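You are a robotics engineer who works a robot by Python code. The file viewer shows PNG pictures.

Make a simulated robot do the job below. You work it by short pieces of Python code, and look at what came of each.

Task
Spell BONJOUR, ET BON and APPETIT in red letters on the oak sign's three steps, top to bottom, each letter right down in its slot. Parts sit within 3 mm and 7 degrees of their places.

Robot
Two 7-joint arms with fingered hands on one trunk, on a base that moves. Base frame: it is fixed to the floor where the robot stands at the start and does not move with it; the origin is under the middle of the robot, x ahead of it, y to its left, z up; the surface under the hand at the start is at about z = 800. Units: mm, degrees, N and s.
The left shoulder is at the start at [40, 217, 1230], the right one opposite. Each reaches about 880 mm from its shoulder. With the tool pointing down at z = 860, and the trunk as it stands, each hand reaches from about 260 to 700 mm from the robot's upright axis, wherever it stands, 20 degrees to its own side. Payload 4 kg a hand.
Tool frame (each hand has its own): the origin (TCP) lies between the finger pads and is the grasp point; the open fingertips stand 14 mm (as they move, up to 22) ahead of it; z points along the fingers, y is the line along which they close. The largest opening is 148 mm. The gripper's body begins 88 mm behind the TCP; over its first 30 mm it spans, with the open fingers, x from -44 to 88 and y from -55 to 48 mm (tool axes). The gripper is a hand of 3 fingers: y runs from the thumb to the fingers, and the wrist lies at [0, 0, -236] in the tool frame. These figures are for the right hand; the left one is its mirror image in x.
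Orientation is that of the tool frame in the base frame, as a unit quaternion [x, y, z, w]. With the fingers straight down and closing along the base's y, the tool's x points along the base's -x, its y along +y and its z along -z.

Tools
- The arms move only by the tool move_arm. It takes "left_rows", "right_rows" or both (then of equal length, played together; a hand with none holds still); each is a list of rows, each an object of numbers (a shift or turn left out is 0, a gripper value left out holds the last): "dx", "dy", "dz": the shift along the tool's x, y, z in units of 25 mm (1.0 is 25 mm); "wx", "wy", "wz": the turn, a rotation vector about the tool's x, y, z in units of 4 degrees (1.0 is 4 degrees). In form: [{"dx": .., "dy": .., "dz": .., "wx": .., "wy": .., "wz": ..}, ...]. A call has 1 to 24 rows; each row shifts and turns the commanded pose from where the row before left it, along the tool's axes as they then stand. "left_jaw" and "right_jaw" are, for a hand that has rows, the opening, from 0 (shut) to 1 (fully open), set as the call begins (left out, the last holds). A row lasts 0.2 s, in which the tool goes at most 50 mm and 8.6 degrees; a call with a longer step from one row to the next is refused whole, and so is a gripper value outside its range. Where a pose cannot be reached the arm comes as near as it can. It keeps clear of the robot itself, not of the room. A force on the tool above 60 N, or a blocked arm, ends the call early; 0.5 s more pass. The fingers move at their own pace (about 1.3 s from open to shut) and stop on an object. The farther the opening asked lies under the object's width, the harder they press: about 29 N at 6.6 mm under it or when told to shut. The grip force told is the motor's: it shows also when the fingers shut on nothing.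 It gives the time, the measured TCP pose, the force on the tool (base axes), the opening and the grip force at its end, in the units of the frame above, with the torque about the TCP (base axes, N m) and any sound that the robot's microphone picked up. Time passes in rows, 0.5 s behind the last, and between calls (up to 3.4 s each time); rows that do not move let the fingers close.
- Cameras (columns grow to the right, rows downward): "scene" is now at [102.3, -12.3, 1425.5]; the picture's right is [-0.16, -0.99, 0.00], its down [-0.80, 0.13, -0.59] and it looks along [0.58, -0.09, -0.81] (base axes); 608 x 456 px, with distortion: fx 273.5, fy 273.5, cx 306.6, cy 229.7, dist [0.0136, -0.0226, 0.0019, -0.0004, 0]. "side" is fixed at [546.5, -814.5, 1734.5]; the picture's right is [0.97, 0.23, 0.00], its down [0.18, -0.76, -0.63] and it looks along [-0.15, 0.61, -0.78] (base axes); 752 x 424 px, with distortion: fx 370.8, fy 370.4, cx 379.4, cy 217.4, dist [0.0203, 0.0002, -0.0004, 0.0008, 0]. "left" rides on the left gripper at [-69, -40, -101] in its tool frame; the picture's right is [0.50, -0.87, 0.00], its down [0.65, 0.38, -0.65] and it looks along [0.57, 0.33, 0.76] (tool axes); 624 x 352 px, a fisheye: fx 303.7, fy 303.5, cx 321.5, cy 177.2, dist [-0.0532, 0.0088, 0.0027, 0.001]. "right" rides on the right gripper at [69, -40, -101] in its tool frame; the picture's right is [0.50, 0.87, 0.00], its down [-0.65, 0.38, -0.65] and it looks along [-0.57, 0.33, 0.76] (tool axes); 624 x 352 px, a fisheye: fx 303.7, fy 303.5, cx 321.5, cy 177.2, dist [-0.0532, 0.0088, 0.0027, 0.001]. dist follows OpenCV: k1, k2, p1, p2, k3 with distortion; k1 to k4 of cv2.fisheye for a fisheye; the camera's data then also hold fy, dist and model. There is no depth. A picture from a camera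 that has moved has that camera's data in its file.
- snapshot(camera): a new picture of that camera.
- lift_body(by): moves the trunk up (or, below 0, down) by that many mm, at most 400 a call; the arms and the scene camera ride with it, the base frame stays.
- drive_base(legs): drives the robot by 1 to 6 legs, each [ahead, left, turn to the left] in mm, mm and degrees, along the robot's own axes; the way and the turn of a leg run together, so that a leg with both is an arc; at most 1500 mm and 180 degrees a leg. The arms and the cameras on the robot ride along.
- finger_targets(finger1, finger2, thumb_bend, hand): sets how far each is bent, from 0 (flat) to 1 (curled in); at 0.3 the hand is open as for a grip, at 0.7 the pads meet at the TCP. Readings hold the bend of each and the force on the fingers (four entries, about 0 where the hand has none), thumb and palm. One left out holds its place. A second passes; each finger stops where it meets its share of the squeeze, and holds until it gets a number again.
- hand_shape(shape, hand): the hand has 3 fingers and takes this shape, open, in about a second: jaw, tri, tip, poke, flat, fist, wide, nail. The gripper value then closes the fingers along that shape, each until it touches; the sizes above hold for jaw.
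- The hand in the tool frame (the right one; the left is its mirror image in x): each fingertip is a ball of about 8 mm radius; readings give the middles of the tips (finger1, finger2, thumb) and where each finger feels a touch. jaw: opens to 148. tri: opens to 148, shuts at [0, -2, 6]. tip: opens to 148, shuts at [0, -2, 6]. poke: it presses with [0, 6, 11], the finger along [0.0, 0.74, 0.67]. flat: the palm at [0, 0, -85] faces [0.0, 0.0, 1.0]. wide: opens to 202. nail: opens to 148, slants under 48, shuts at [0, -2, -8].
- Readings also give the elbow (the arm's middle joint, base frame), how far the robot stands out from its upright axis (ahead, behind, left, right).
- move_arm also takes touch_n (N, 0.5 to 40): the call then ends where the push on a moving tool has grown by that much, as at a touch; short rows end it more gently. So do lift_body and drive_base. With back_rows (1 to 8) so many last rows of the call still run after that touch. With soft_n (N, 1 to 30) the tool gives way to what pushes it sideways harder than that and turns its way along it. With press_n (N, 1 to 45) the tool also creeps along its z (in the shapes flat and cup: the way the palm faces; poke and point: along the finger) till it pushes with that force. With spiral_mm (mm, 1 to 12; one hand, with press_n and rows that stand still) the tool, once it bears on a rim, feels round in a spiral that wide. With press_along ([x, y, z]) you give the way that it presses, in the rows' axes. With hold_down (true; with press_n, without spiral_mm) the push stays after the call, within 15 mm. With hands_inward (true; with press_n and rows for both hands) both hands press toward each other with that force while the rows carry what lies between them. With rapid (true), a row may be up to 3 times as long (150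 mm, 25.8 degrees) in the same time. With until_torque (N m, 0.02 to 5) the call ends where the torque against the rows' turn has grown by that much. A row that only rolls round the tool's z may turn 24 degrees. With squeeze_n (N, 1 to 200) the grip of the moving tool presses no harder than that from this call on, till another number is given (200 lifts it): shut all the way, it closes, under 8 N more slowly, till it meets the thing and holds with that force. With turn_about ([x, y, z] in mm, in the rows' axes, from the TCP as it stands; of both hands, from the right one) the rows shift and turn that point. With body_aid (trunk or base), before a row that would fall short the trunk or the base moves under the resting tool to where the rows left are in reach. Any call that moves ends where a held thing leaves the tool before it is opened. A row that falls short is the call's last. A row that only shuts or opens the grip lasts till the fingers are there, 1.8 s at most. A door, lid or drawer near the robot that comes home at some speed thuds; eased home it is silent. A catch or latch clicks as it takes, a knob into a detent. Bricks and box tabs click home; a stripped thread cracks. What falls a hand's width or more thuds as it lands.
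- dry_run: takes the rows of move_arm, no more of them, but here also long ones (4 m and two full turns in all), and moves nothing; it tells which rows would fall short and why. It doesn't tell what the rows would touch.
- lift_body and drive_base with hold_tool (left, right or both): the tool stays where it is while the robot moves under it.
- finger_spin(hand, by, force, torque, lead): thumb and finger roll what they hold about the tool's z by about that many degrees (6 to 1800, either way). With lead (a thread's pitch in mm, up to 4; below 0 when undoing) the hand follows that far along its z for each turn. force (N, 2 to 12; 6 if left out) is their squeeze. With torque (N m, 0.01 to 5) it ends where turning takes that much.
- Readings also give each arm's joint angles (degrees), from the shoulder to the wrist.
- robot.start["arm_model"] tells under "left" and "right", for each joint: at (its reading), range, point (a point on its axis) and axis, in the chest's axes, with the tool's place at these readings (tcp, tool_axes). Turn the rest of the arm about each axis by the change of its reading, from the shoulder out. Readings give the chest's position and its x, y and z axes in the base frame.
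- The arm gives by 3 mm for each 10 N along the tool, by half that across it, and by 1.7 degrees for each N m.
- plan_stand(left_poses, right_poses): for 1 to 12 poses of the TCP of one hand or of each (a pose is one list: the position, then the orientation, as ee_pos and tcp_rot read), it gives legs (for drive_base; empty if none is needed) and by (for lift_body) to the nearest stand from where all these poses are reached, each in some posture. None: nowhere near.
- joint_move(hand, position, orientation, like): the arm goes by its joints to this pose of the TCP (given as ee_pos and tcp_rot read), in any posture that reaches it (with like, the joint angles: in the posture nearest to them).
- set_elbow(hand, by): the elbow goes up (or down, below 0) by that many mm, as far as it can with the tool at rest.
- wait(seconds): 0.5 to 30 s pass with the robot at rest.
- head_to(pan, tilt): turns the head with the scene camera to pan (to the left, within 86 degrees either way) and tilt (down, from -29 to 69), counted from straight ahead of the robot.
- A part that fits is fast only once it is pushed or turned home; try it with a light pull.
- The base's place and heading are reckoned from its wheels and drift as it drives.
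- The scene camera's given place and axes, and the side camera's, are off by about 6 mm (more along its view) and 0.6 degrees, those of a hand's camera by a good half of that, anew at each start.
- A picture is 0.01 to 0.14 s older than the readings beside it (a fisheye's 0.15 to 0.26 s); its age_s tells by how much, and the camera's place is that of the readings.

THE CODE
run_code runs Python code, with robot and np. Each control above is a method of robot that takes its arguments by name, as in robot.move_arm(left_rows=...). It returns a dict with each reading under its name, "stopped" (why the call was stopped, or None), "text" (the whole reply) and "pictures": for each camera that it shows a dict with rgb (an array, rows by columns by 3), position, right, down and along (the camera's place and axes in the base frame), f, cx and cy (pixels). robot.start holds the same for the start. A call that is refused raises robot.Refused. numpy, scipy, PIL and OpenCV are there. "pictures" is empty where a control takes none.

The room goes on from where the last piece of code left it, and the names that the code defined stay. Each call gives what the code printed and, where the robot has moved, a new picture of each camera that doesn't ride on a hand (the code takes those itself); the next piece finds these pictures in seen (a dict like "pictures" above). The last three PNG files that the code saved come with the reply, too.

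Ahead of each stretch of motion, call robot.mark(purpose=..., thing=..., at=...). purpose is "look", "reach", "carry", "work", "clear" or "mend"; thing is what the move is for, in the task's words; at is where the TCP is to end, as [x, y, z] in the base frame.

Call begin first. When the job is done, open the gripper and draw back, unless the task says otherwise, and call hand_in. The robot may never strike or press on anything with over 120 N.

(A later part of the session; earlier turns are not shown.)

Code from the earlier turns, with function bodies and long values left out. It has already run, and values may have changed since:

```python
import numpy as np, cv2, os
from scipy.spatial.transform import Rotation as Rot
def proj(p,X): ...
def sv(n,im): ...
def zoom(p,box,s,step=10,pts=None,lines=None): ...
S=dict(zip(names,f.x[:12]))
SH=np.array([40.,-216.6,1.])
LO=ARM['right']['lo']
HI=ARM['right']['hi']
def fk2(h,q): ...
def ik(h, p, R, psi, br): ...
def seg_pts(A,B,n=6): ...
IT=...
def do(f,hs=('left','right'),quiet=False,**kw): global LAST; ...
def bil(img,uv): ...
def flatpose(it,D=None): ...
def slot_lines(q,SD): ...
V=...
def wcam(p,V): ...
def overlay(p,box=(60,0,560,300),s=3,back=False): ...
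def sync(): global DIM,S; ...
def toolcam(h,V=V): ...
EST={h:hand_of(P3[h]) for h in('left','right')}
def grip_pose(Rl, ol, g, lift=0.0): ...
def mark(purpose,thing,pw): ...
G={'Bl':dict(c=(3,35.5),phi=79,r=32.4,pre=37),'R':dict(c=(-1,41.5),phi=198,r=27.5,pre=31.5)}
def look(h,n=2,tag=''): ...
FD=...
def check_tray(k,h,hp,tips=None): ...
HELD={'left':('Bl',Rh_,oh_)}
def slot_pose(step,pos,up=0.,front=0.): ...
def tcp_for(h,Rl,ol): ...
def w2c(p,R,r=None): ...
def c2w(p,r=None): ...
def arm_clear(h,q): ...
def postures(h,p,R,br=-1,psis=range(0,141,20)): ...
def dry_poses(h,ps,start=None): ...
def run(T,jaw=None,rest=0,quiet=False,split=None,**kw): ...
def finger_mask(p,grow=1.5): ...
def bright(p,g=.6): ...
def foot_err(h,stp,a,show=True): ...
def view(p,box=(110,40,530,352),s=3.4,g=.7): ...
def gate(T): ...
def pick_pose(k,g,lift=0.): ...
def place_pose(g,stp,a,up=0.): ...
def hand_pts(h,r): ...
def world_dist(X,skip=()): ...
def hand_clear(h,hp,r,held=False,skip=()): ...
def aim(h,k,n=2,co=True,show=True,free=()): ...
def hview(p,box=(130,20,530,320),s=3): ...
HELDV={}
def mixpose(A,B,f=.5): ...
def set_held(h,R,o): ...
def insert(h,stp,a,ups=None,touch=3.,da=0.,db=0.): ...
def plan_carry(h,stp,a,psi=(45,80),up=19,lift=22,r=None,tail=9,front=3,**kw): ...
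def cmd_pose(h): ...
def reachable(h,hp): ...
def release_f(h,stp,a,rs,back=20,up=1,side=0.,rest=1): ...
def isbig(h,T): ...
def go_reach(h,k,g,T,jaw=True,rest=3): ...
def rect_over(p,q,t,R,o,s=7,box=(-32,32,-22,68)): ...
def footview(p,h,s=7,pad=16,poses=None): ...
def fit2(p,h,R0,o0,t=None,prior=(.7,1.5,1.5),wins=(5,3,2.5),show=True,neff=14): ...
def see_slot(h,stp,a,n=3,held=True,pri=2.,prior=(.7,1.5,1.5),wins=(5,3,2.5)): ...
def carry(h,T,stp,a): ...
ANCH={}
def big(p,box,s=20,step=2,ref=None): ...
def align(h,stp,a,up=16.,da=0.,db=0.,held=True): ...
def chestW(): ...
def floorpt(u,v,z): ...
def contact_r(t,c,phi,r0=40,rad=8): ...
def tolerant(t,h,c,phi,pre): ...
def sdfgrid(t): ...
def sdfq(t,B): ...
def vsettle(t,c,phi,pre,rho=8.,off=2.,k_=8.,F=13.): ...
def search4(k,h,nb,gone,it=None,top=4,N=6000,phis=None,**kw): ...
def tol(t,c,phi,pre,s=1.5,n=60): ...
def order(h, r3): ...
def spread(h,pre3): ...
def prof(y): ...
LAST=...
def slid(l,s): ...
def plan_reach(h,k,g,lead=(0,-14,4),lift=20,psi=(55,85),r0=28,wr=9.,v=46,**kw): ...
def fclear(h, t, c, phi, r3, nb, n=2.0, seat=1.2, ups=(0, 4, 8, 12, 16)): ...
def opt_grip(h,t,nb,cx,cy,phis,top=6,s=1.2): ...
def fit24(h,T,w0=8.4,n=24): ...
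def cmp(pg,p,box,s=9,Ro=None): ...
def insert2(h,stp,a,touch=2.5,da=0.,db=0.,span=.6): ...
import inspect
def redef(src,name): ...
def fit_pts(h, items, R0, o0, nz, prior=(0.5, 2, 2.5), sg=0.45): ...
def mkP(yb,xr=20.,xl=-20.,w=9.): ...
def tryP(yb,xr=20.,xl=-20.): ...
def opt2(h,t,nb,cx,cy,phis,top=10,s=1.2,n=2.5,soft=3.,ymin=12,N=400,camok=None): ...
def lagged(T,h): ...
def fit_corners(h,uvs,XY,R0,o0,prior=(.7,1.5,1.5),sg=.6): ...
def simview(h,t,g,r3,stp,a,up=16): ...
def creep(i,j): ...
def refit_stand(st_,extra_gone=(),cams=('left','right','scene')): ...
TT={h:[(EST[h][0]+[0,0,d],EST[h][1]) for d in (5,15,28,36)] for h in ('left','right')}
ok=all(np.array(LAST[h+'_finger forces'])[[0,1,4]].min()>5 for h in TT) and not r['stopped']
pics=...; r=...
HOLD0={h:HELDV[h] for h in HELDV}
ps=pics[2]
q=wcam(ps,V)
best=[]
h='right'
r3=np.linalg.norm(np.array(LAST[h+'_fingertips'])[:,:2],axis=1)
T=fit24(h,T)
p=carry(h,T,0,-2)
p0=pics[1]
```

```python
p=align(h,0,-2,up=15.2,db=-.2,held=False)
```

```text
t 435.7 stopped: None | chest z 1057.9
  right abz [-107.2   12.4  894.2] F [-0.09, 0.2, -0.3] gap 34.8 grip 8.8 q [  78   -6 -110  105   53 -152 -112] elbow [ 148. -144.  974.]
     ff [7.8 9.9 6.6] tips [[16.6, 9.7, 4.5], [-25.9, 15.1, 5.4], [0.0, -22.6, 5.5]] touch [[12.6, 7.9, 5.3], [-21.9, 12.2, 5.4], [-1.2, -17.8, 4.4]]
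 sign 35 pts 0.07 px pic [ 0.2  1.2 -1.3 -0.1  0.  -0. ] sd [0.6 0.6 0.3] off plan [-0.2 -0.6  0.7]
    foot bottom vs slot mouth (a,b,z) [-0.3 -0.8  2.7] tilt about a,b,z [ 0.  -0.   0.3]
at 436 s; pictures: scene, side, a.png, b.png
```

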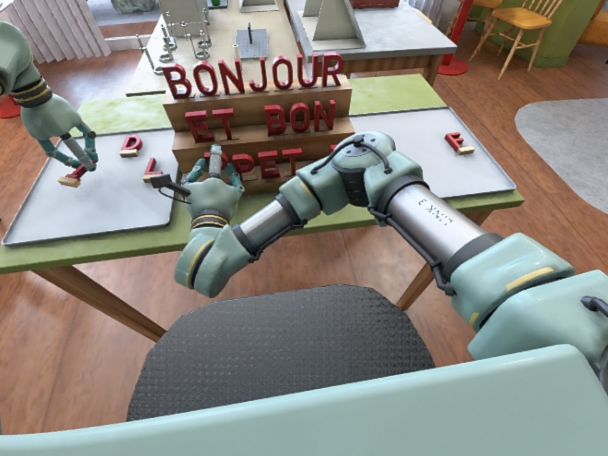

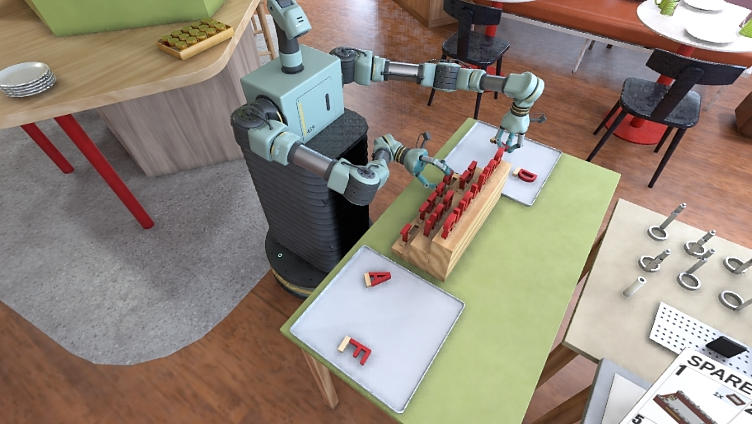

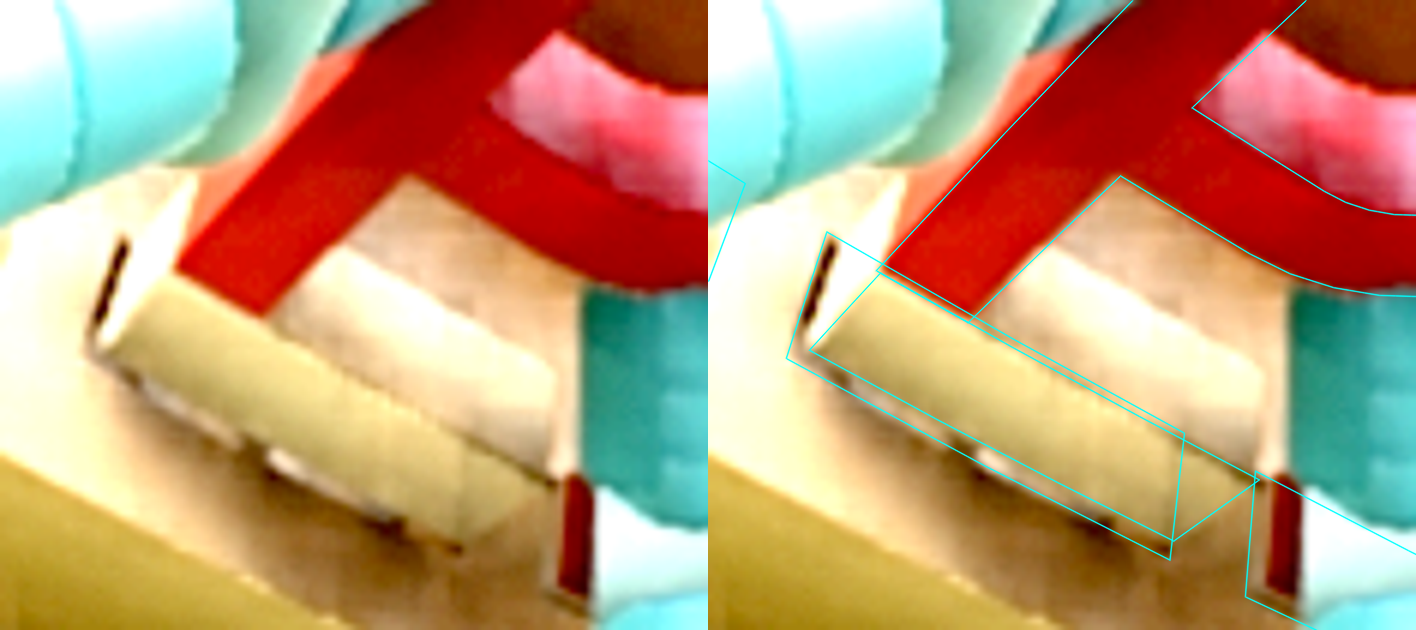

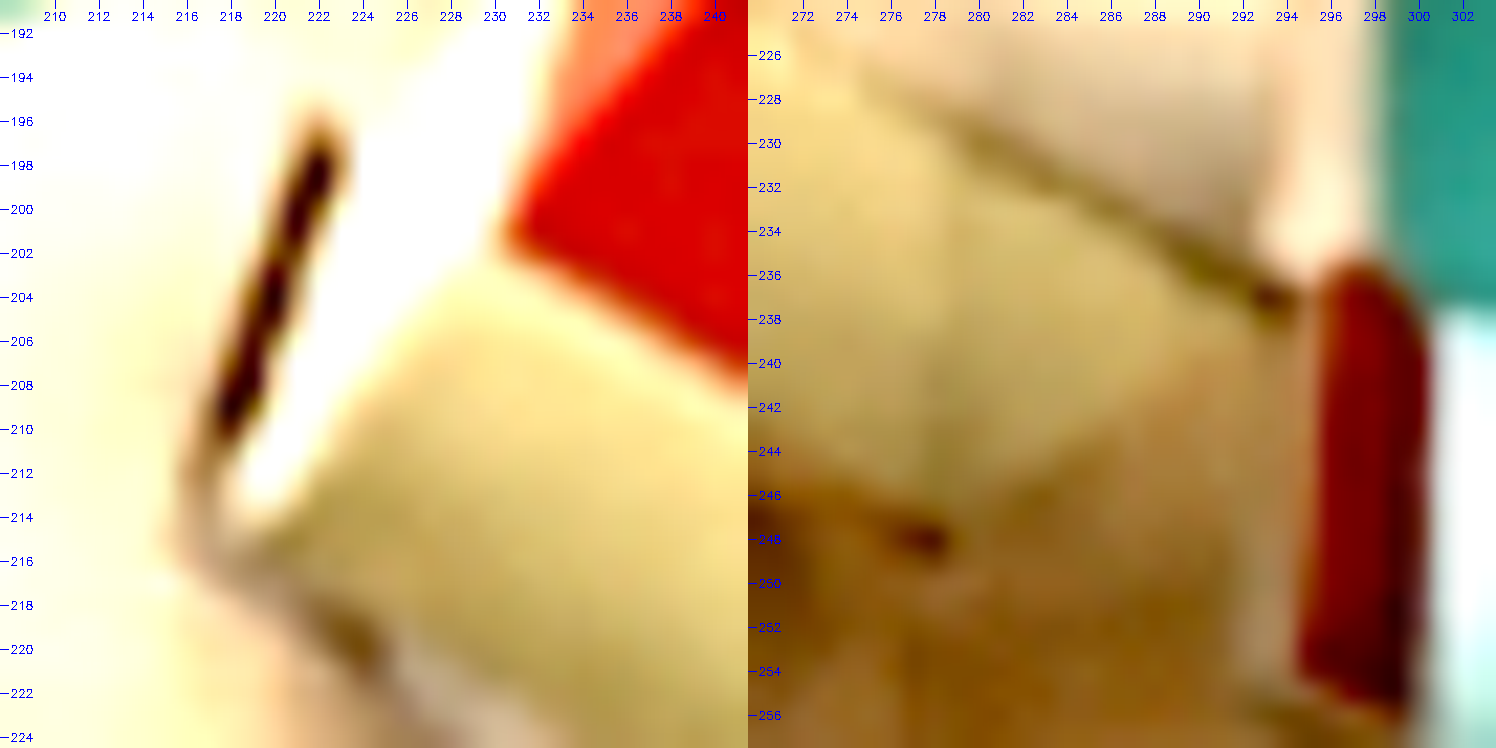

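```python
r=insert(h,0,-2,ups=[15.5,14.7,13.9,13.1,12.3,11.3,10,8,6,4,2.6,1.6,.8,0,-.8],touch=3.,db=.3)
p=see_slot(h,0,-2,n=4,held=False); sv('a.png',footview(p,h,6))
```

```text
t 439.0 stopped: stopped in row 14 (right hand): the force on the tool changed by as much as was asked; the commanded pose now lies on the row's line, as far along as the tool got | chest z 1057.9
  right abz [-106.5   13.3  878.7] F [-0.1, 1.1, 1.4] gap 33.9 grip 11.4 q [  77   -6 -111  103   52 -150 -112] elbow [ 147. -145.  964.]
     ff [ 9.1 11.6  9.1] tips [[17.4, 10.3, 6.0], [-25.9, 15.1, 5.4], [-0.2, -22.7, 5.0]] touch [[11.0, 7.5, 6.7], [-21.6, 13.1, 5.1], [-1.0, -16.7, 4.8]]
!! right stopped in row 14 (right hand): the force on the tool changed by as much as was asked; the commanded pose now lies on the row's line, as far along as the tool got off by [-0.45  2.21  2.12]
   went down 15.5 -> foot bottom at -12.8
 sign 35 pts 0.06 px pic [ 0.5  0.7 -0.9 -0.1  0.   0.1] sd [0.6 0.6 0.4] off plan [ 0.9 -1.7  0.2]
    foot bottom vs slot mouth (a,b,z) [  0.4   0.9 -11.7] tilt about a,b,z [ 0.   0.1 -0.1]
at 439 s; pictures: scene, side, a.png
```

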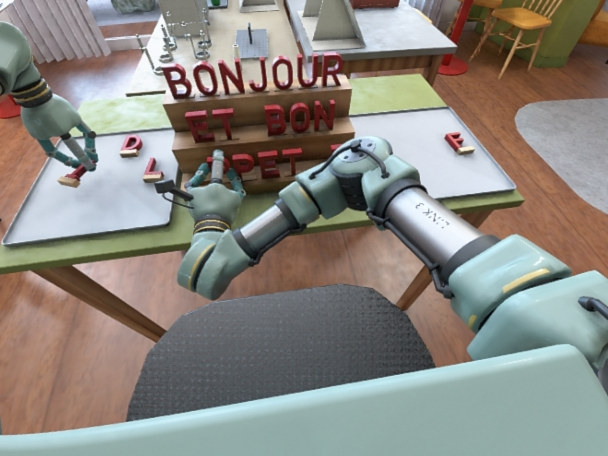

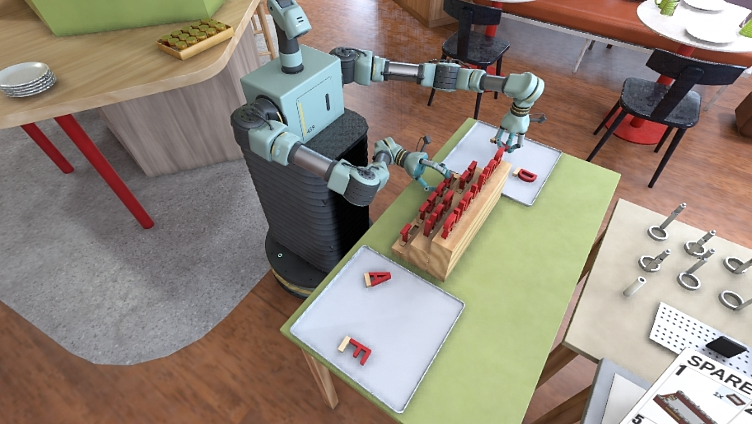

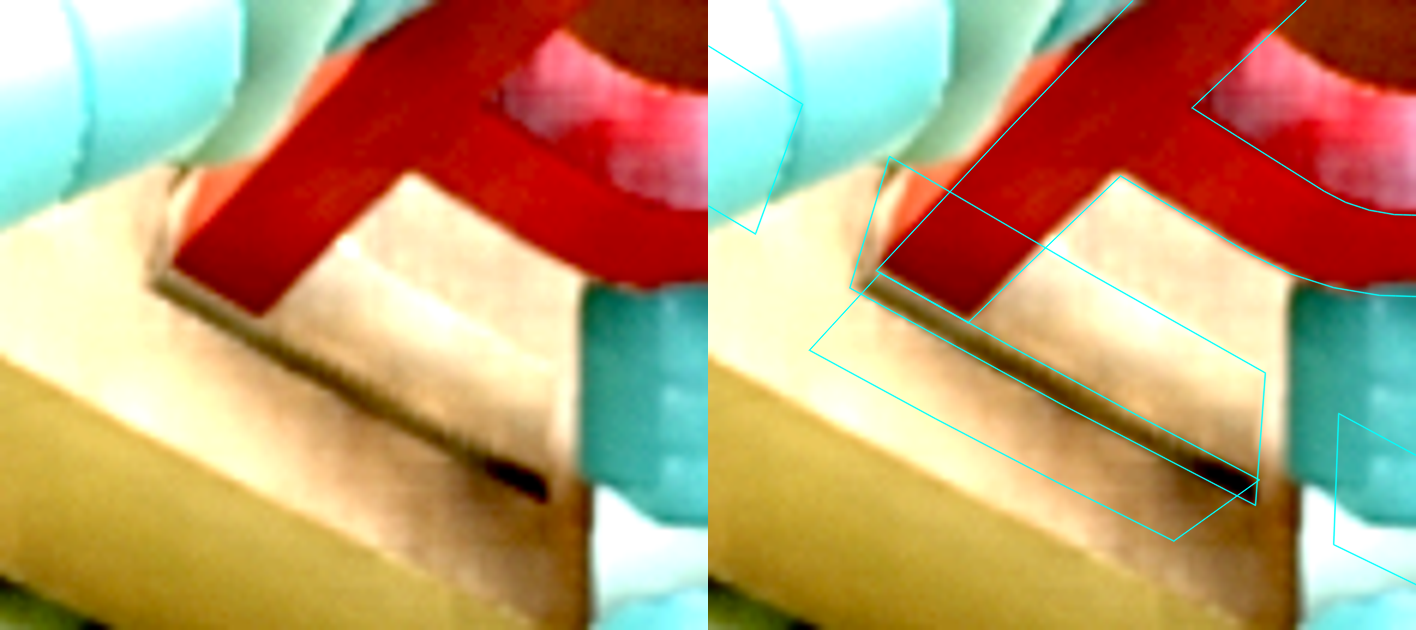

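```python
EST[h]=s0=cmd_pose(h)
d=dry_poses(h,[(s0[0]+[0,-b,0],s0[1]) for b in (5,14,19)],s0); print(d); assert d=='every row is in reach'
print(hand_clear(h,s0,np.array([27,32.3,29.5])))
r=release_f(h,0,-2,[27,32.3,29.5],back=19,up=.5,side=0.,rest=3)
p=look(h,4,'after Pf'); sv('c.png',view(p,s=2.6))
```

```text
every row is in reach
(0.2, '@P2')
t 440.5 stopped: None | chest z 1057.9
  right abz [-106.5   13.3  878.7] F [0.15, -0.14, 0.02] gap 35.3 grip 0.0 q [  77   -6 -111  103   52 -150 -112] elbow [ 147. -145.  964.]
     ff [0.  0.  0.1] tips [[24.4, 14.2, 6.3], [-28.4, 17.0, 5.7], [-0.1, -30.4, 6.1]] touch None
t 441.8 stopped: None | chest z 1057.9
  right abz [-104.8   -6.5  880.8] F [-0.42, 0.19, -0.12] gap 35.2 grip 0.1 q [  73   -5 -108  106   52 -158 -112] elbow [ 149. -153.  942.]
     ff [0. 0. 0.] tips [[24.4, 14.2, 6.3], [-29.3, 16.4, 6.5], [-0.1, -30.4, 6.1]] touch None
at 442 s; pictures: scene, side, c.png
```

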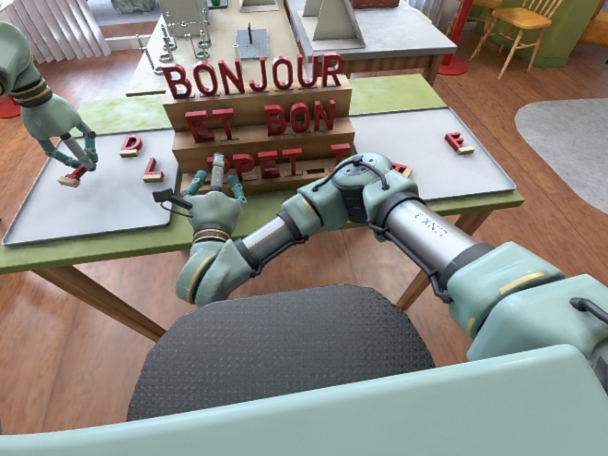

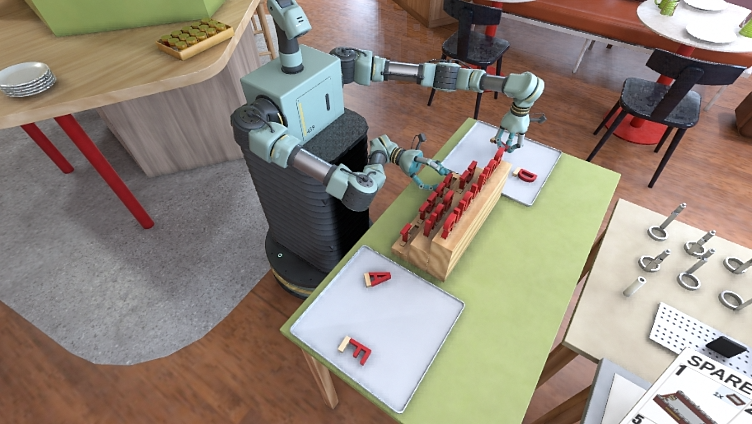

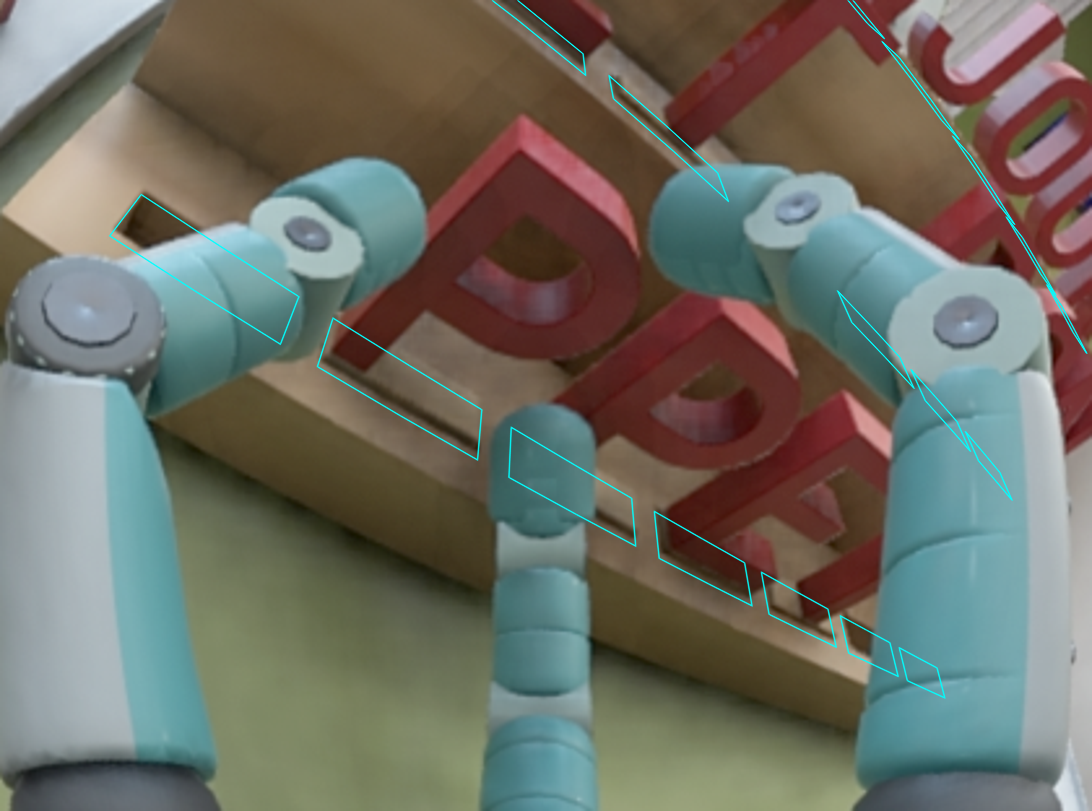

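```python
print(FD)
for cy in (5,6.5,8,12): print(contact_r('A',(0,cy),30,r0=45)); tol('A',(0,cy),30,[31+max(cy-6.5,0)*-.22,31+max(cy-6.5,0)*-.22,31+cy-6.5],s=1.5)
RP=np.array([[-1,0,0],[0,0,-1],[0,-1,0.]]).T
def pinch_pose(Rl,ol,yc=46.,back=0.,dn=0.,gam=0.,flip=False):
    Rg=Rot.from_rotvec([0,0,np.radians(gam)]).as_matrix(); R=Rg@RP@(np.diag([-1,-1,1.]) if flip else np.eye(3))
    return ol+Rl@(np.array([0,yc,(1.6 if flip else -15.7)+dn])+Rg@[0,5+back,0]),Rl@R
r3P=np.array([7.8,7.8,21.2])
for u in (1.2,10,19,30):
    pp=pinch_pose(*slot_pose(0,-3,u)); P_,rr_=hand_pts('left',r3P); print(u,pp[0].round(1),{k_:round(float((v-rr_).min()),1) for k_,v in world_dist(pp[0]+P_@pp[1].T).items() if (v-rr_).min()<25})
postures('left',*pinch_pose(*slot_pose(0,-3,10)),psis=(50,60,70,80,90,100,110))
for phi in (30,150,270): print(phi,reachable('right',pick_pose('A',dict(c=(0,6),phi=phi,r=25))))
```

```text
{'left': [array([-0.87,  0.5 ,  0.  ]), array([0.87, 0.5 , 0.  ]), array([ 0., -1.,  0.])], 'right': [array([0.87, 0.5 , 0.  ]), array([-0.87,  0.5 ,  0.  ]), array([ 0., -1.,  0.])]}
[(28.1, [24.3, 19.0], 11.6), (28.1, [-24.3, 19.0], 11.6), (26.9, [-0.0, -21.9], -49.4)]
A (0, 5) 30 bad 0 slide 1.5 rot 3.4 fmin 4.5 end [0.1 4. ] +- [1.  0.8] 29.9 +- 0.9 r [25.7 25.9 24.8]
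[(27.8, [24.1, 20.4], 12.9), (27.7, [-24.0, 20.3], 12.9), (28.4, [-0.0, -21.9], -49.4)]
A (0, 6.5) 30 bad 0 slide 1.4 rot 2.7 fmin 4.4 end [0.1 5.5] +- [1.  0.8] 30.0 +- 0.7 r [25.3 25.6 26.3]
[(27.4, [23.7, 21.7], 14.2), (27.4, [-23.7, 21.7], 14.2), (29.9, [-0.0, -21.9], -49.4)]
A (0, 8) 30 bad 0 slide 1.4 rot 2.7 fmin 4.9 end [0.1 7. ] +- [1.  0.8] 29.9 +- 0.7 r [25.  25.2 27.8]
[(26.5, [22.9, 25.2], 17.8), (26.5, [-22.9, 25.2], 17.8), (33.9, [-0.0, -21.9], -49.4)]
A (0, 12) 30 bad 0 slide 1.5 rot 2.6 fmin 4.3 end [ 0.1 11. ] +- [1.  0.8] 30.0 +- 0.7 r [24.1 24.3 31.8]
1.2 [-153.    29.4  882.8] {'sign': 8.5, '@E2': 5.8, '@Tr': 19.0, '@Pf': 7.0}
10 [-153.    29.4  891.6] {'sign': 9.9, '@E2': 11.2, '@Tr': 20.2, '@Pf': 9.3}
19 [-153.    29.4  900.6] {'sign': 14.0, '@E2': 12.7, '@Tr': 22.2, '@Pf': 13.1}
30 [-153.    29.4  911.6] {'sign': 19.5, '@E2': 15.1, '@Tr': 24.7, '@Pf': 17.3}
  psi 60 [  79.   22.  -57.   82.  145. -160.  124.] margin 4.0 clear (107, 39)
  psi 70 [  85.   25.  -67.   82.  137. -142.  110.] margin 22.0 clear (121, 39)
  psi 80 [  91.   27.  -78.   82.  135. -129.  102.] margin 29.0 clear (134, 39)
  psi 90 [  97.   27.  -89.   82.  135. -117.   95.] margin 29.0 clear (134, 39)
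  psi 100 [ 104.   27. -100.   82.  136. -107.   88.] margin 28.0 clear (132, 39)
  psi 110 [ 110.   25. -111.   82.  139.  -97.   82.] margin 25.0 clear (128, 39)
30 psi 55-120 q4 88 q7 -67..-110
150 psi 55-120 q4 88 q7 172..129
270 psi 55-120 q4 88 q7 52..9
at 442 s; pictures: none, as the robot has not moved
```

```python
def best_q(h,hp,psis=(50,60,70,80,90)):
    out=None
    for psi in psis:
        q=ik(h,*w2c(*hp),psi,-1)
        if q is None: continue
        mg=np.minimum(q-LO,HI-q); mg[6]-=20; cl=arm_clear(h,q); s=min(mg.min(),28)+.3*min(cl[0],40)+.3*min(cl[1],40)-.12*abs(psi-78)
        if out is None or s>out[0]: out=(s,q,psi,cl,mg.min())
    return out
def arm_pts(h,q):
    p,R,E,W=fk2(h,q); S_=SH*[1,1 if h=='right' else -1,1]
    return c2w(np.vstack([seg_pts(S_+(E-S_)*.5,E,3),seg_pts(E,W,6),seg_pts(W,p-130*R[:,2],3)]))
qRpick={phi:best_q('right',pick_pose('A',dict(c=(0,6),phi=phi,r=25)))[1] for phi in (30,270)}
qLI=best_q('left',place_pose(G['I'],0,2),(90,100))[1]; qLfin=best_q('left',pinch_pose(*slot_pose(0,-3,10)))[1]; print(qRpick,qLI,qLfin)
Rfin=slot_pose(0,-3)[0]; Rpick=flatpose(IT['A'])[0]
def ho_eval(x,phi,full=False):
    Rl=Rot.from_rotvec(np.radians(x[3:])).as_matrix()@Rfin; ol=x[:3]-Rl@[0,30,0]
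    hr=grip_pose(Rl,ol,dict(c=(0,6),phi=phi,r=25),1.); hl=pinch_pose(Rl,ol); hl2=pinch_pose(Rl,ol,back=35); hr2=(hr[0]-40*hr[1][:,2],hr[1])
    A_=[best_q('right',hr,(60,80)),best_q('left',hl,(60,80)),best_q('left',hl2,(60,80)),best_q('right',hr2,(60,80))]
    if any(a is None for a in A_): return 1e3
    cl=min(hand_clear('right',hr,25)[0],hand_clear('left',hl,15)[0]); PA,PB=arm_pts('right',A_[0][1]),arm_pts('left',A_[1][1]); dd=np.linalg.norm(PA[:,None]-PB,axis=-1).min()
    ang=lambda A,B:np.degrees(Rot.from_matrix(A.T@B).magnitude())
    trav=(np.linalg.norm(A_[0][1]-qRpick[phi])+np.linalg.norm(A_[1][1]-qLI)+1.5*np.linalg.norm(A_[1][1]-qLfin))/15+(ang(Rl,Rpick)+1.5*ang(Rl,Rfin))/20
    c=-min(a[0] for a in A_)-.3*np.mean([a[0] for a in A_])+trav+.5*max(45-cl,0)+.3*max(150-dd,0)
    if full: return c,Rl,ol,hr,hl,A_,cl,dd
    return c
rng=np.random.default_rng(1); RESH={}
for phi in (30,270):
    m=np.array([0,-60,950,-35,0,25.]); sg=np.array([70,35,35,25,25,30.]); bst=(1e9,m)
    for it in range(12):
        X=m+rng.normal(size=(45,6))*sg; cs=np.array([ho_eval(x,phi) for x in X]); o_=np.argsort(cs)[:8]; m=X[o_].mean(0); sg=.65*sg+.35*X[o_].std(0)
        if cs[o_[0]]<bst[0]: bst=(cs[o_[0]],X[o_[0]])
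    c,Rl,ol,hr,hl,A_,cl,dd=ho_eval(bst[1],phi,True); RESH[phi]=bst[1]
    print(phi,round(c,1),bst[1].round(),'n',Rl[:,2].round(2),'up',Rl[:,1].round(2),'clear',cl,round(dd)); [print('   ',a[1].round(),a[2:]) for a in A_]
```

```text
{30: array([  80.53,   47.41,  -75.28,   88.27,  124.12, -120.  ,  -88.64]), 270: array([  80.53,   47.41,  -75.28,   88.27,  124.12, -120.  ,   31.36])} [  73.39   -5.52 -107.42  102.05   42.99 -146.    -19.51] [  90.86   26.54  -77.74   82.1   134.77 -128.55  101.65]
30 -25.8 [-51. -62. 950. -42. -76.  62.] n [ 0.21 -0.37  0.91] up [-0.97 -0.16  0.16] clear 46.7 229
    [  93.   17.  -73.  114.  116. -117.  -84.] (80, (115, 159), np.float64(29.662153205693187))
    [ 43.  48. -39. 114. 130. -52. 125.] (60, (132, 93), np.float64(27.299909201953426))
    [ 40.  51. -34. 113. 136. -57. 123.] (60, (141, 92), np.float64(28.05755481969868))
    [  97.   18.  -70.  116.  123. -120.  -80.] (80, (115, 184), np.float64(28.46846610386791))
270 -28.8 [ -48.    8. 1031.  -27.  -73.   54.] n [ 0.34 -0.56  0.76] up [-0.94 -0.2   0.27] clear 65.1 229
    [  98.   22.  -72.  109.  102. -102.   23.] (80, (123, 130), np.float64(34.59488126197891))
    [ 67.  44. -48. 101. 131. -61. 124.] (60, (138, 78), np.float64(28.041034791283266))
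    [ 67.  48. -46. 101. 137. -65. 122.] (60, (147, 88), np.float64(27.190035239593158))
    [ 102.   24.  -70.  112.  108. -106.   26.] (80, (126, 164), np.float64(31.681447465427482))
at 442 s; pictures: none, as the robot has not moved
```

```python
h='right'; k='A'; G['A']=g=dict(c=(0,6.),phi=30,r=25,pre=31)
T=plan_reach(h,k,g,lead=(6,-8,9),lift=20,psi=(66,85),r0=31,gens=120,cmin=28)
print(dry_poses(h,T if len(T)<=24 else T[:23]+T[-1:],EST[h])); print([hand_clear(h,hp,31)[0] for hp in lagged(T,h)])
```

```text
cost 24.7 {'rows': 16.4, 'len': 6.3, 'joints': 1.9, 'bend': 0.2} psi 73 extra 0 q [  79   46  -66   88  131 -133  -81] x [-35 -59 117  -4  -5   5   3   1  -5  -4   4   3  -6  -7  10  -1  -1   2]
0 [-100  -14  889] z [-0.    1.   -0.04] [  72   -4 -104  111   54 -160 -112] psi 86 arm (6, 40) hand (15.3, '@Pf') err 0
3 [-85 -26 896] z [-0.1   0.93 -0.35] [  74    2  -91  122   65 -149 -112] psi 79 arm (26, 78) hand (25.9, '@P2') err 0
6 [-17 -29 908] z [-0.08  0.8  -0.6 ] [  75   12  -76  129   92 -153  -96] psi 72 arm (71, 94) hand (28.4, '@E1') err 0
9 [ 88 -14 922] z [ 0.04  0.66 -0.75] [  82   26  -71  127  108 -146  -83] psi 74 arm (116, 122) hand (24.5, '@T1') err 0
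12 [186 -13 921] z [ 0.12  0.44 -0.89] [  86   38  -69  119  121 -140  -79] psi 75 arm (147, 113) hand (21.4, '@T2') err 0
15 [261  -7 887] z [ 0.09  0.18 -0.98] [  83   45  -67  105  128 -135  -79] psi 74 arm (156, 85) hand (46.7, '@T2') err 0
18 [305   7 845] z [ 0.    0.01 -1.  ] [  78   46  -66   89  130 -132  -81] psi 73 arm (152, 78) hand (17.1, 'A') err 1
19 [306   8 837] z [ 0.  0. -1.] [  77   46  -66   89  128 -132  -82] psi 73 arm (151, 70) hand (10.0, 'A') err 1
min clearance (18.6, '@Pf') rows 20 min margin [84. 19. 43. 15. 34.  4. 59.] max step 10.0 arm [ 6 40]
every row is in reach
[14.1, 16.0, 18.9, 20.3, 22.9, 24.8, 26.0, 26.5, 27.4, 28.4, 27.8, 28.2, 28.3, 27.3, 26.9, 24.5, 25.7, 22.8, 24.3, 25.5, 23.5, 25.0, 24.2, 21.4, 20.2, 21.4, 26.2, 30.6, 39.7, 42.9, 46.0, 47.1, 41.1, 35.9, 28.0, 23.7, 17.8, 14.6]
at 442 s; pictures: scene, side
```

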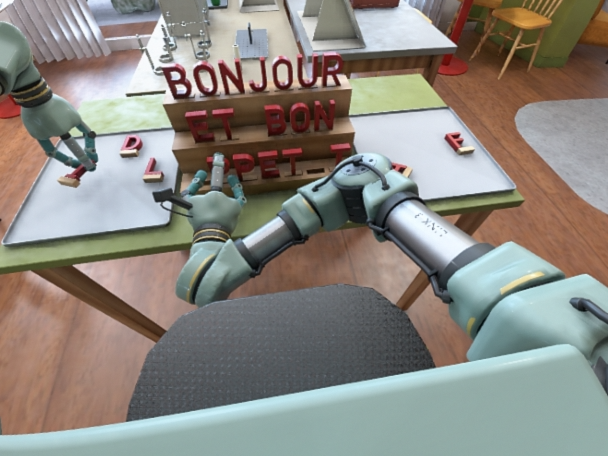

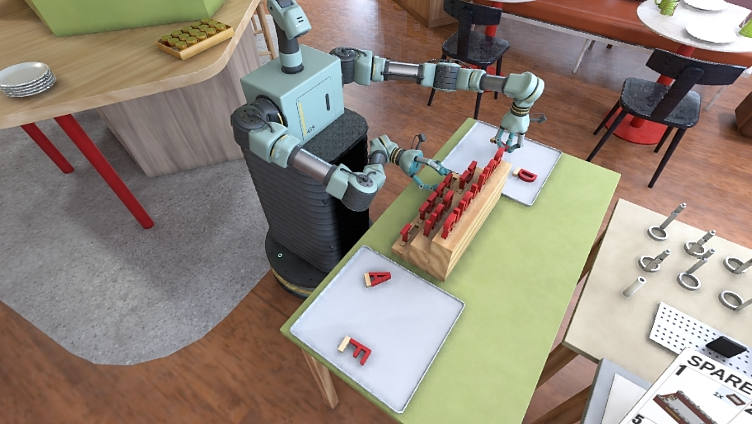

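```python
go_reach(h,k,g,T,jaw=True,rest=3)
old=V['it_A'].copy()
for i in range(2): p=aim(h,k)
print(IT['A'],check_tray(k,h,pick_pose(k,g,1.5)))
Rl,ol=flatpose(IT[k])
sv('b.png',rect_over(p,wcam(p,V),'A',Rl,ol,9)); sv('a.png',zoom(bright(p,.75),(60,0,560,352),2,0))
h='left'; k='I'
r3=np.linalg.norm(np.array(LAST[h+'_fingertips'])[:,:2],axis=1)
print([hand_clear(h,tcp_for(h,*slot_pose(0,2,u)),r3) for u in (26,19,12,8,4,2,1.2)])
T=plan_carry(h,0,2,psi=(84,98),gens=120,cmin=24,wr=8.4,front=5,lift=8)
T=fit24(h,T); print(len(T),dry_poses(h,T if len(T)<=24 else T[:23]+T[-1:],EST[h])); print([hand_clear(h,hp,r3,True)[0] for hp in lagged(T,h)])
```

```text
t 447.2 stopped: None | chest z 1060.9
  right abz [306.2   8.5 837.3] F [0.26, 0.04, -0.32] gap 46.3 grip 0.0 q [  83   47  -75   89  127 -123  -86] elbow [ 460. -225. 1031.]
     ff [0.  0.  0.1] tips [[27.2, 15.6, 6.3], [-26.7, 16.5, 5.9], [0.3, -30.7, 6.1]] touch None
 aim [(None, 48, 0.17), ('A', 159, 0.33)] 
   pic [ 3.1 -1.4  0.9 -0.  -0.3 -0. ] sd [0.5 0.8 0.5] off plan [ 0.6 -1.  -1.4] [ 0.1 -0.  -0.2] letter moved {'A': array([-1.7,  0.2, -0.4])}
 aim [(None, 47, 0.17), ('A', 158, 0.32)] 
   pic [ 2.9 -1.   1.3  0.  -0.3 -0. ] sd [0.5 0.8 0.5] off plan [-0.5  0.  -0.1] [ 0.  -0.1  0. ] letter moved {'A': array([-0.4,  0. , -0. ])}
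('A', 308.8815524135033, 4.283224227444783, 48.58157406358256) (array([3.3, 3.4, 2.5]), [[0.1, -25.4, -4.2], [-27.6, 20.9, -3.8], [26.7, 21.1, -4.0]])
[(3.1, '@T1'), (2.5, '@T1'), (2.6, '@T1'), (3.5, '@T1'), (5.5, '@T1'), (6.7, '@T1'), (7.2, '@T1')]
cost 26.0 {'rows': 14.2, 'len': 8.3, 'joints': 3.2, 'bend': 0.4} psi 88 extra 0 q [  74   -4 -104  106   43 -149  -23] x [-37 -86 102 -10 -14  -2 -37  34   4  -8  -3   4  19 -13  -5   2   1  -2]
0 [-401  105  860] z [-0.  0. -1.] [  84   34  -60   44  114 -131 -149] psi 63 arm (137, 93) hand (41.1, 'table') err 0
3 [-334   62  878] z [ 0.12  0.08 -0.99] [  81   44  -61   74  126 -127 -126] psi 68 arm (152, 110) hand (52.0, 'table') err 0
6 [-231    9  908] z [ 0.23  0.31 -0.92] [  77   49  -59  108  117 -111  -98] psi 69 arm (160, 95) hand (43.4, 'sign') err 0
9 [-114  -10  924] z [ 0.2   0.66 -0.72] [  77   38  -66  132   89 -114  -66] psi 72 arm (134, 118) hand (23.2, '@Pf') err 1
12 [  4 -26 940] z [ 0.18  0.89 -0.42] [  78   16  -82  135   72 -140  -38] psi 78 arm (75, 111) hand (37.6, '@E1') err 1
15 [100 -15 928] z [ 0.09  0.99 -0.06] [  74   -2  -99  116   49 -151  -26] psi 84 arm (7, 82) hand (18.6, '@T1') err 1
18 [102  12 901] z [0.02 1.   0.02] [  74   -4 -106  105   42 -146  -22] psi 89 arm (32, 47) hand (2.5, '@T1') err 1
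min clearance (2.5, '@T1') rows 19 min margin [86. 19. 41.  8. 38. 12. 23.] max step 13.0
19 every row is in reach
[41.0, 43.0, 45.9, 47.0, 48.7, 49.3, 52.4, 54.2, 57.4, 59.5, 57.3, 49.5, 41.8, 37.8, 40.0, 31.5, 24.1, 24.4, 23.2, 25.8, 30.7, 31.6, 31.7, 35.8, 37.1, 38.1, 38.3, 37.1, 31.5, 26.2, 16.3, 10.9, 10.5, 10.1, 5.3, 4.0]
at 447 s; pictures: scene, side, b.png, a.png
```

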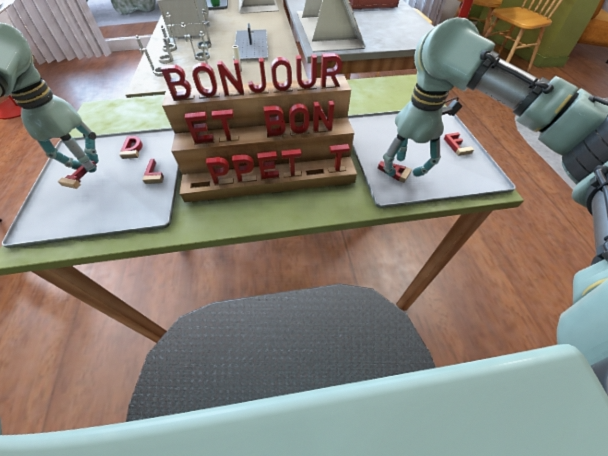

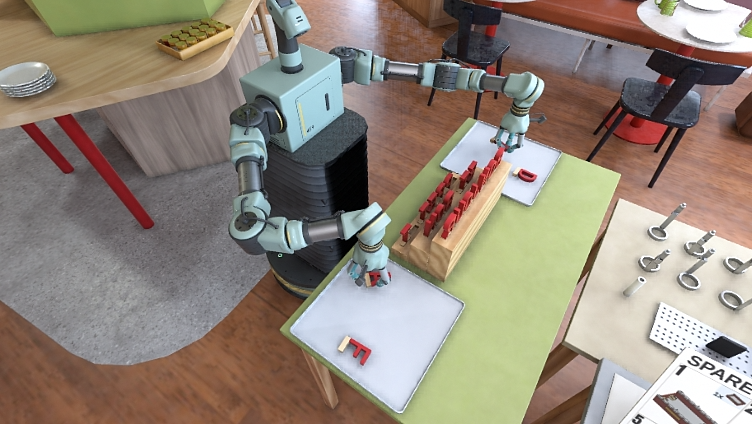

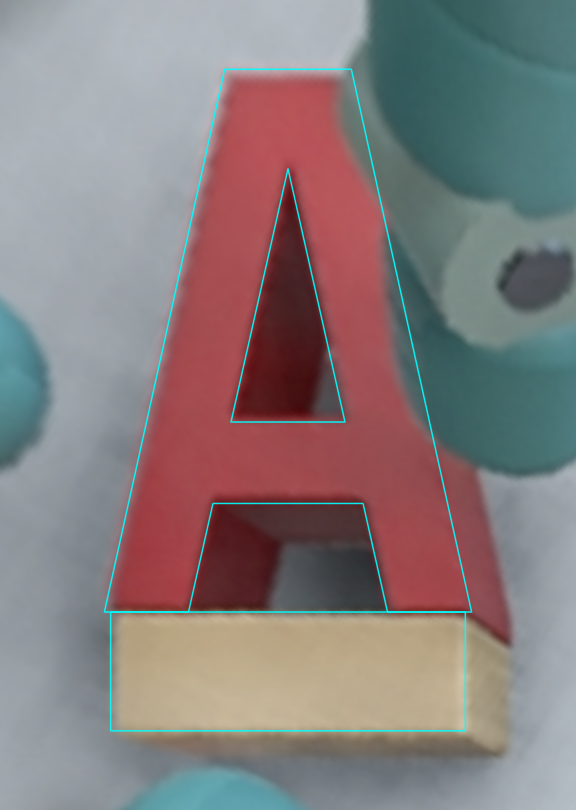

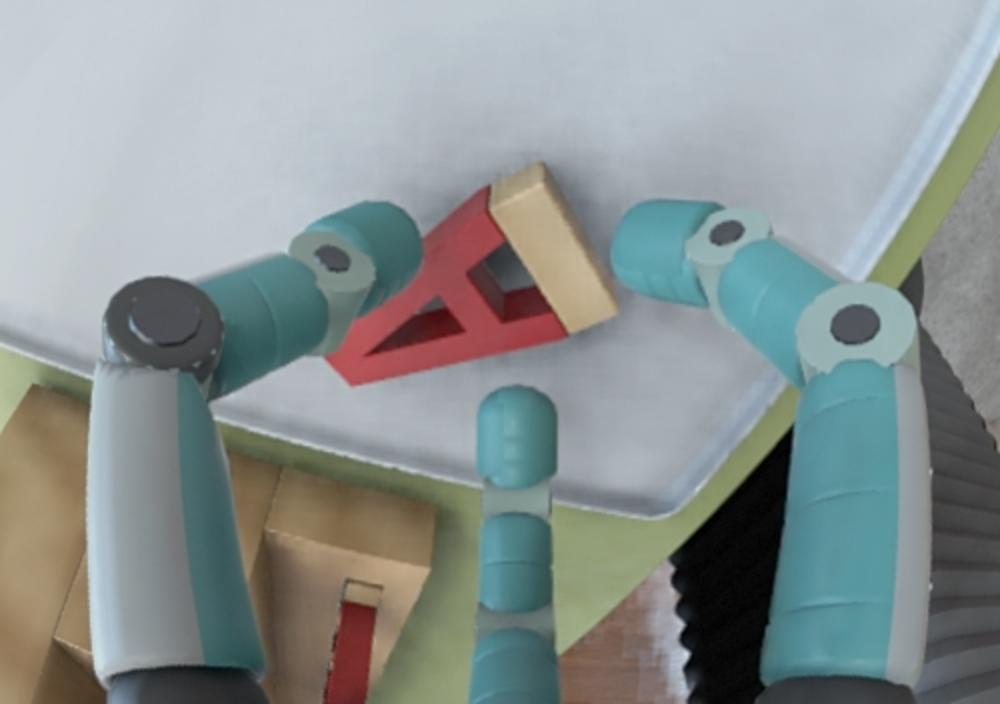

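```python
h='left'; k='I'
p=carry(h,T,0,2)
fitI=HELDV[h]; set_held(h,*HOLD0[h]); print('with the earlier fit:'); foot_err(h,0,2); set_held(h,*fitI)
```

```text
t 452.3 stopped: None | chest z 1058.7
  left abz [102.9  12.8 902.3] F [0.1, 0.19, -0.13] gap 12.4 grip 12.9 q [  73   -4 -104  105   40 -145  -25] elbow [-169. -150.  945.]
     ff [ 9.6 12.  15.6] tips [[-12.1, 5.7, 4.8], [10.3, 5.2, 5.6], [0.3, -13.5, 6.4]] touch [[-10.0, 2.0, 4.6], [8.8, 1.9, 5.4], [-0.1, -9.2, 5.6]]
 fit2 red 33 pts 0.27 px bias 0.3/-0.0 foot [('bot', 0.4), ('bot', -3.0), ('top', 0.1), ('top', -0.2), ('R', 0.2)] moved [ 0.  -1.   0.1] [-1.   0.8 -0.2]
 sign 23 pts 0.16 px pic [-0.2  3.1  1.8 -0.2  0.1 -0. ] sd [0.7 0.5 0.3] off plan [ 3.2 -1.7 -1. ]
    foot bottom vs slot mouth (a,b,z) [ 2.5 -1.8  5.6] tilt about a,b,z [-0.2 -0.2 -1.3]
with the earlier fit:
    foot bottom vs slot mouth (a,b,z) [ 3.4 -2.   4.7] tilt about a,b,z [-0.2 -0.1 -0.3]
at 452 s; pictures: scene, side, b.png, a.png
```

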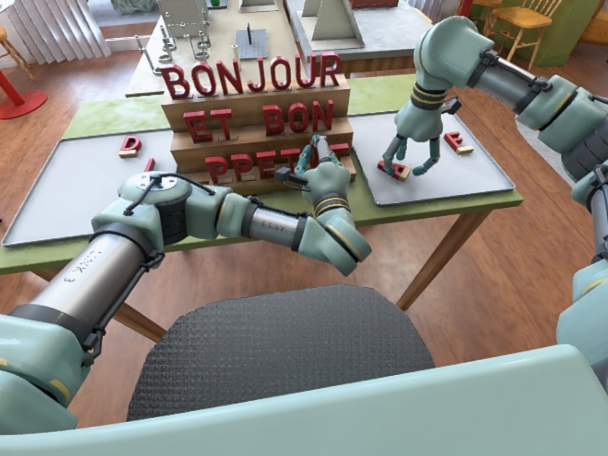

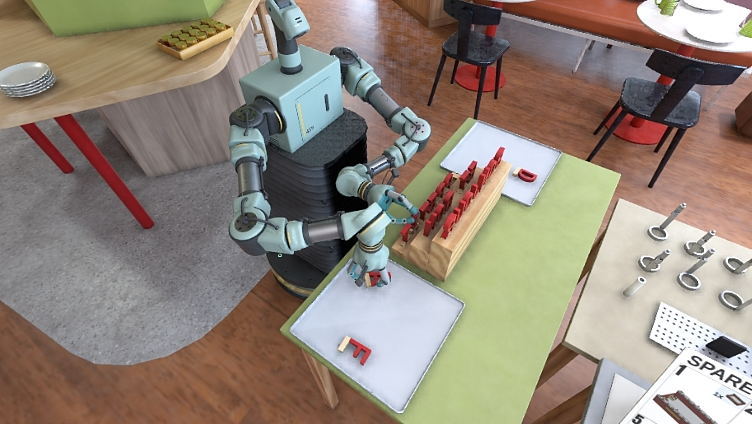

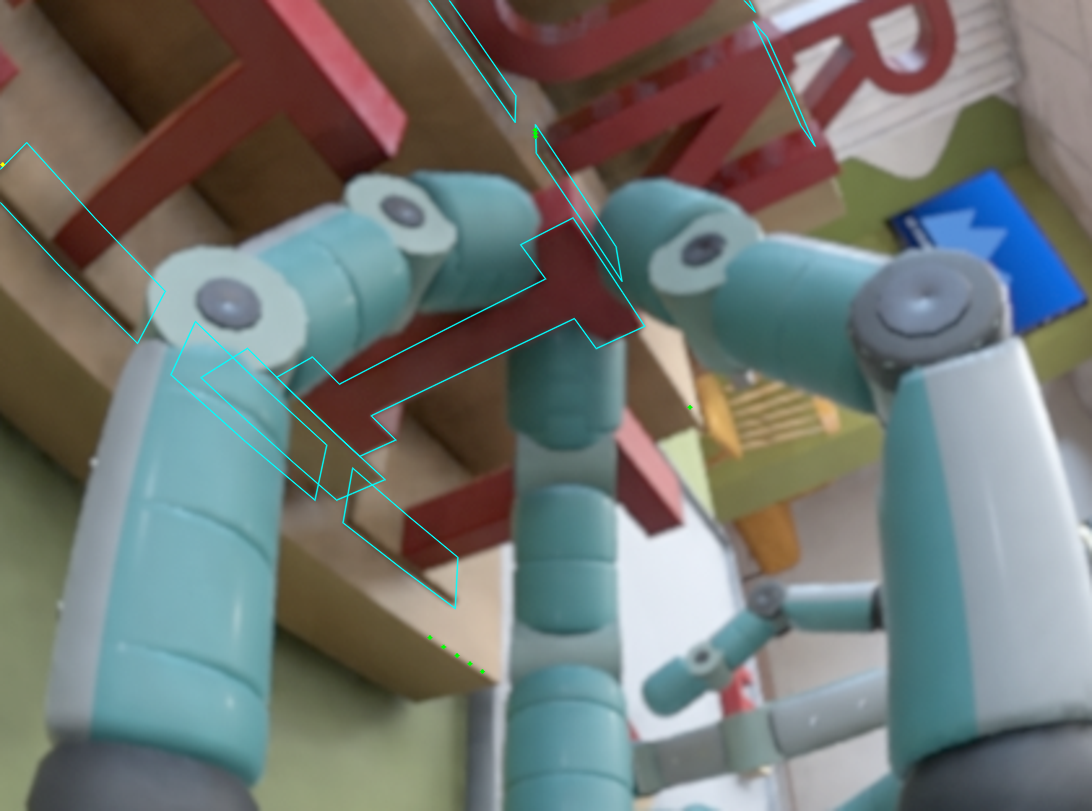

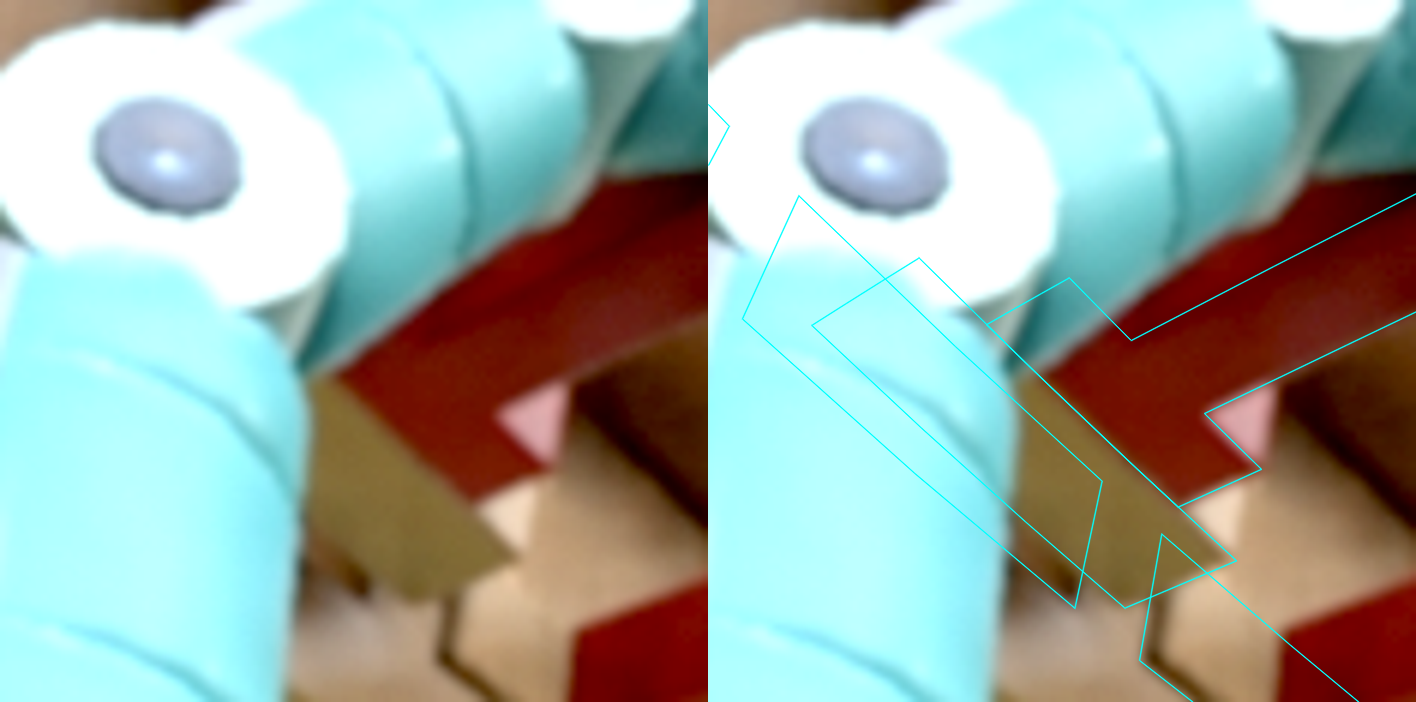

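```python
p=see_slot(h,0,2,n=8,held=False)
sv('a.png',big(p,(215,205,315,315),10,5)); sv('b.png',big(p,(105,85,185,185),10,5)); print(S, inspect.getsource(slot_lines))
```

```text
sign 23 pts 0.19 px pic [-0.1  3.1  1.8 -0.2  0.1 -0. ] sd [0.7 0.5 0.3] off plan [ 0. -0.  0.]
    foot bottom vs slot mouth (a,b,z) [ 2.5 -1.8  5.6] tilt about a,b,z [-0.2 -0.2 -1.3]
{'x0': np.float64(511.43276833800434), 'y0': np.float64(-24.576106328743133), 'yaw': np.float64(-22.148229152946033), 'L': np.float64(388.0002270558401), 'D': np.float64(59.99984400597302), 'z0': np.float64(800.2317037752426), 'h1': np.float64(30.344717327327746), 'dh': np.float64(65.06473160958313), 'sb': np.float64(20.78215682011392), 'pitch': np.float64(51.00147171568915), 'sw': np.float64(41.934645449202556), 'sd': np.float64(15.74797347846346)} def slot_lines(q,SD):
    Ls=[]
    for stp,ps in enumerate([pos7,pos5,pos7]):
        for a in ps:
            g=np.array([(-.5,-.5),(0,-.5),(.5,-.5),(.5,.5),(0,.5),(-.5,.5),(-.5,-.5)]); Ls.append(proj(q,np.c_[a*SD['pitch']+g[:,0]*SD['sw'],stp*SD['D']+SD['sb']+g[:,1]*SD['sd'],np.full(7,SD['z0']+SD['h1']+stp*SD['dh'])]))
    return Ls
at 452 s; pictures: a.png, b.png
```

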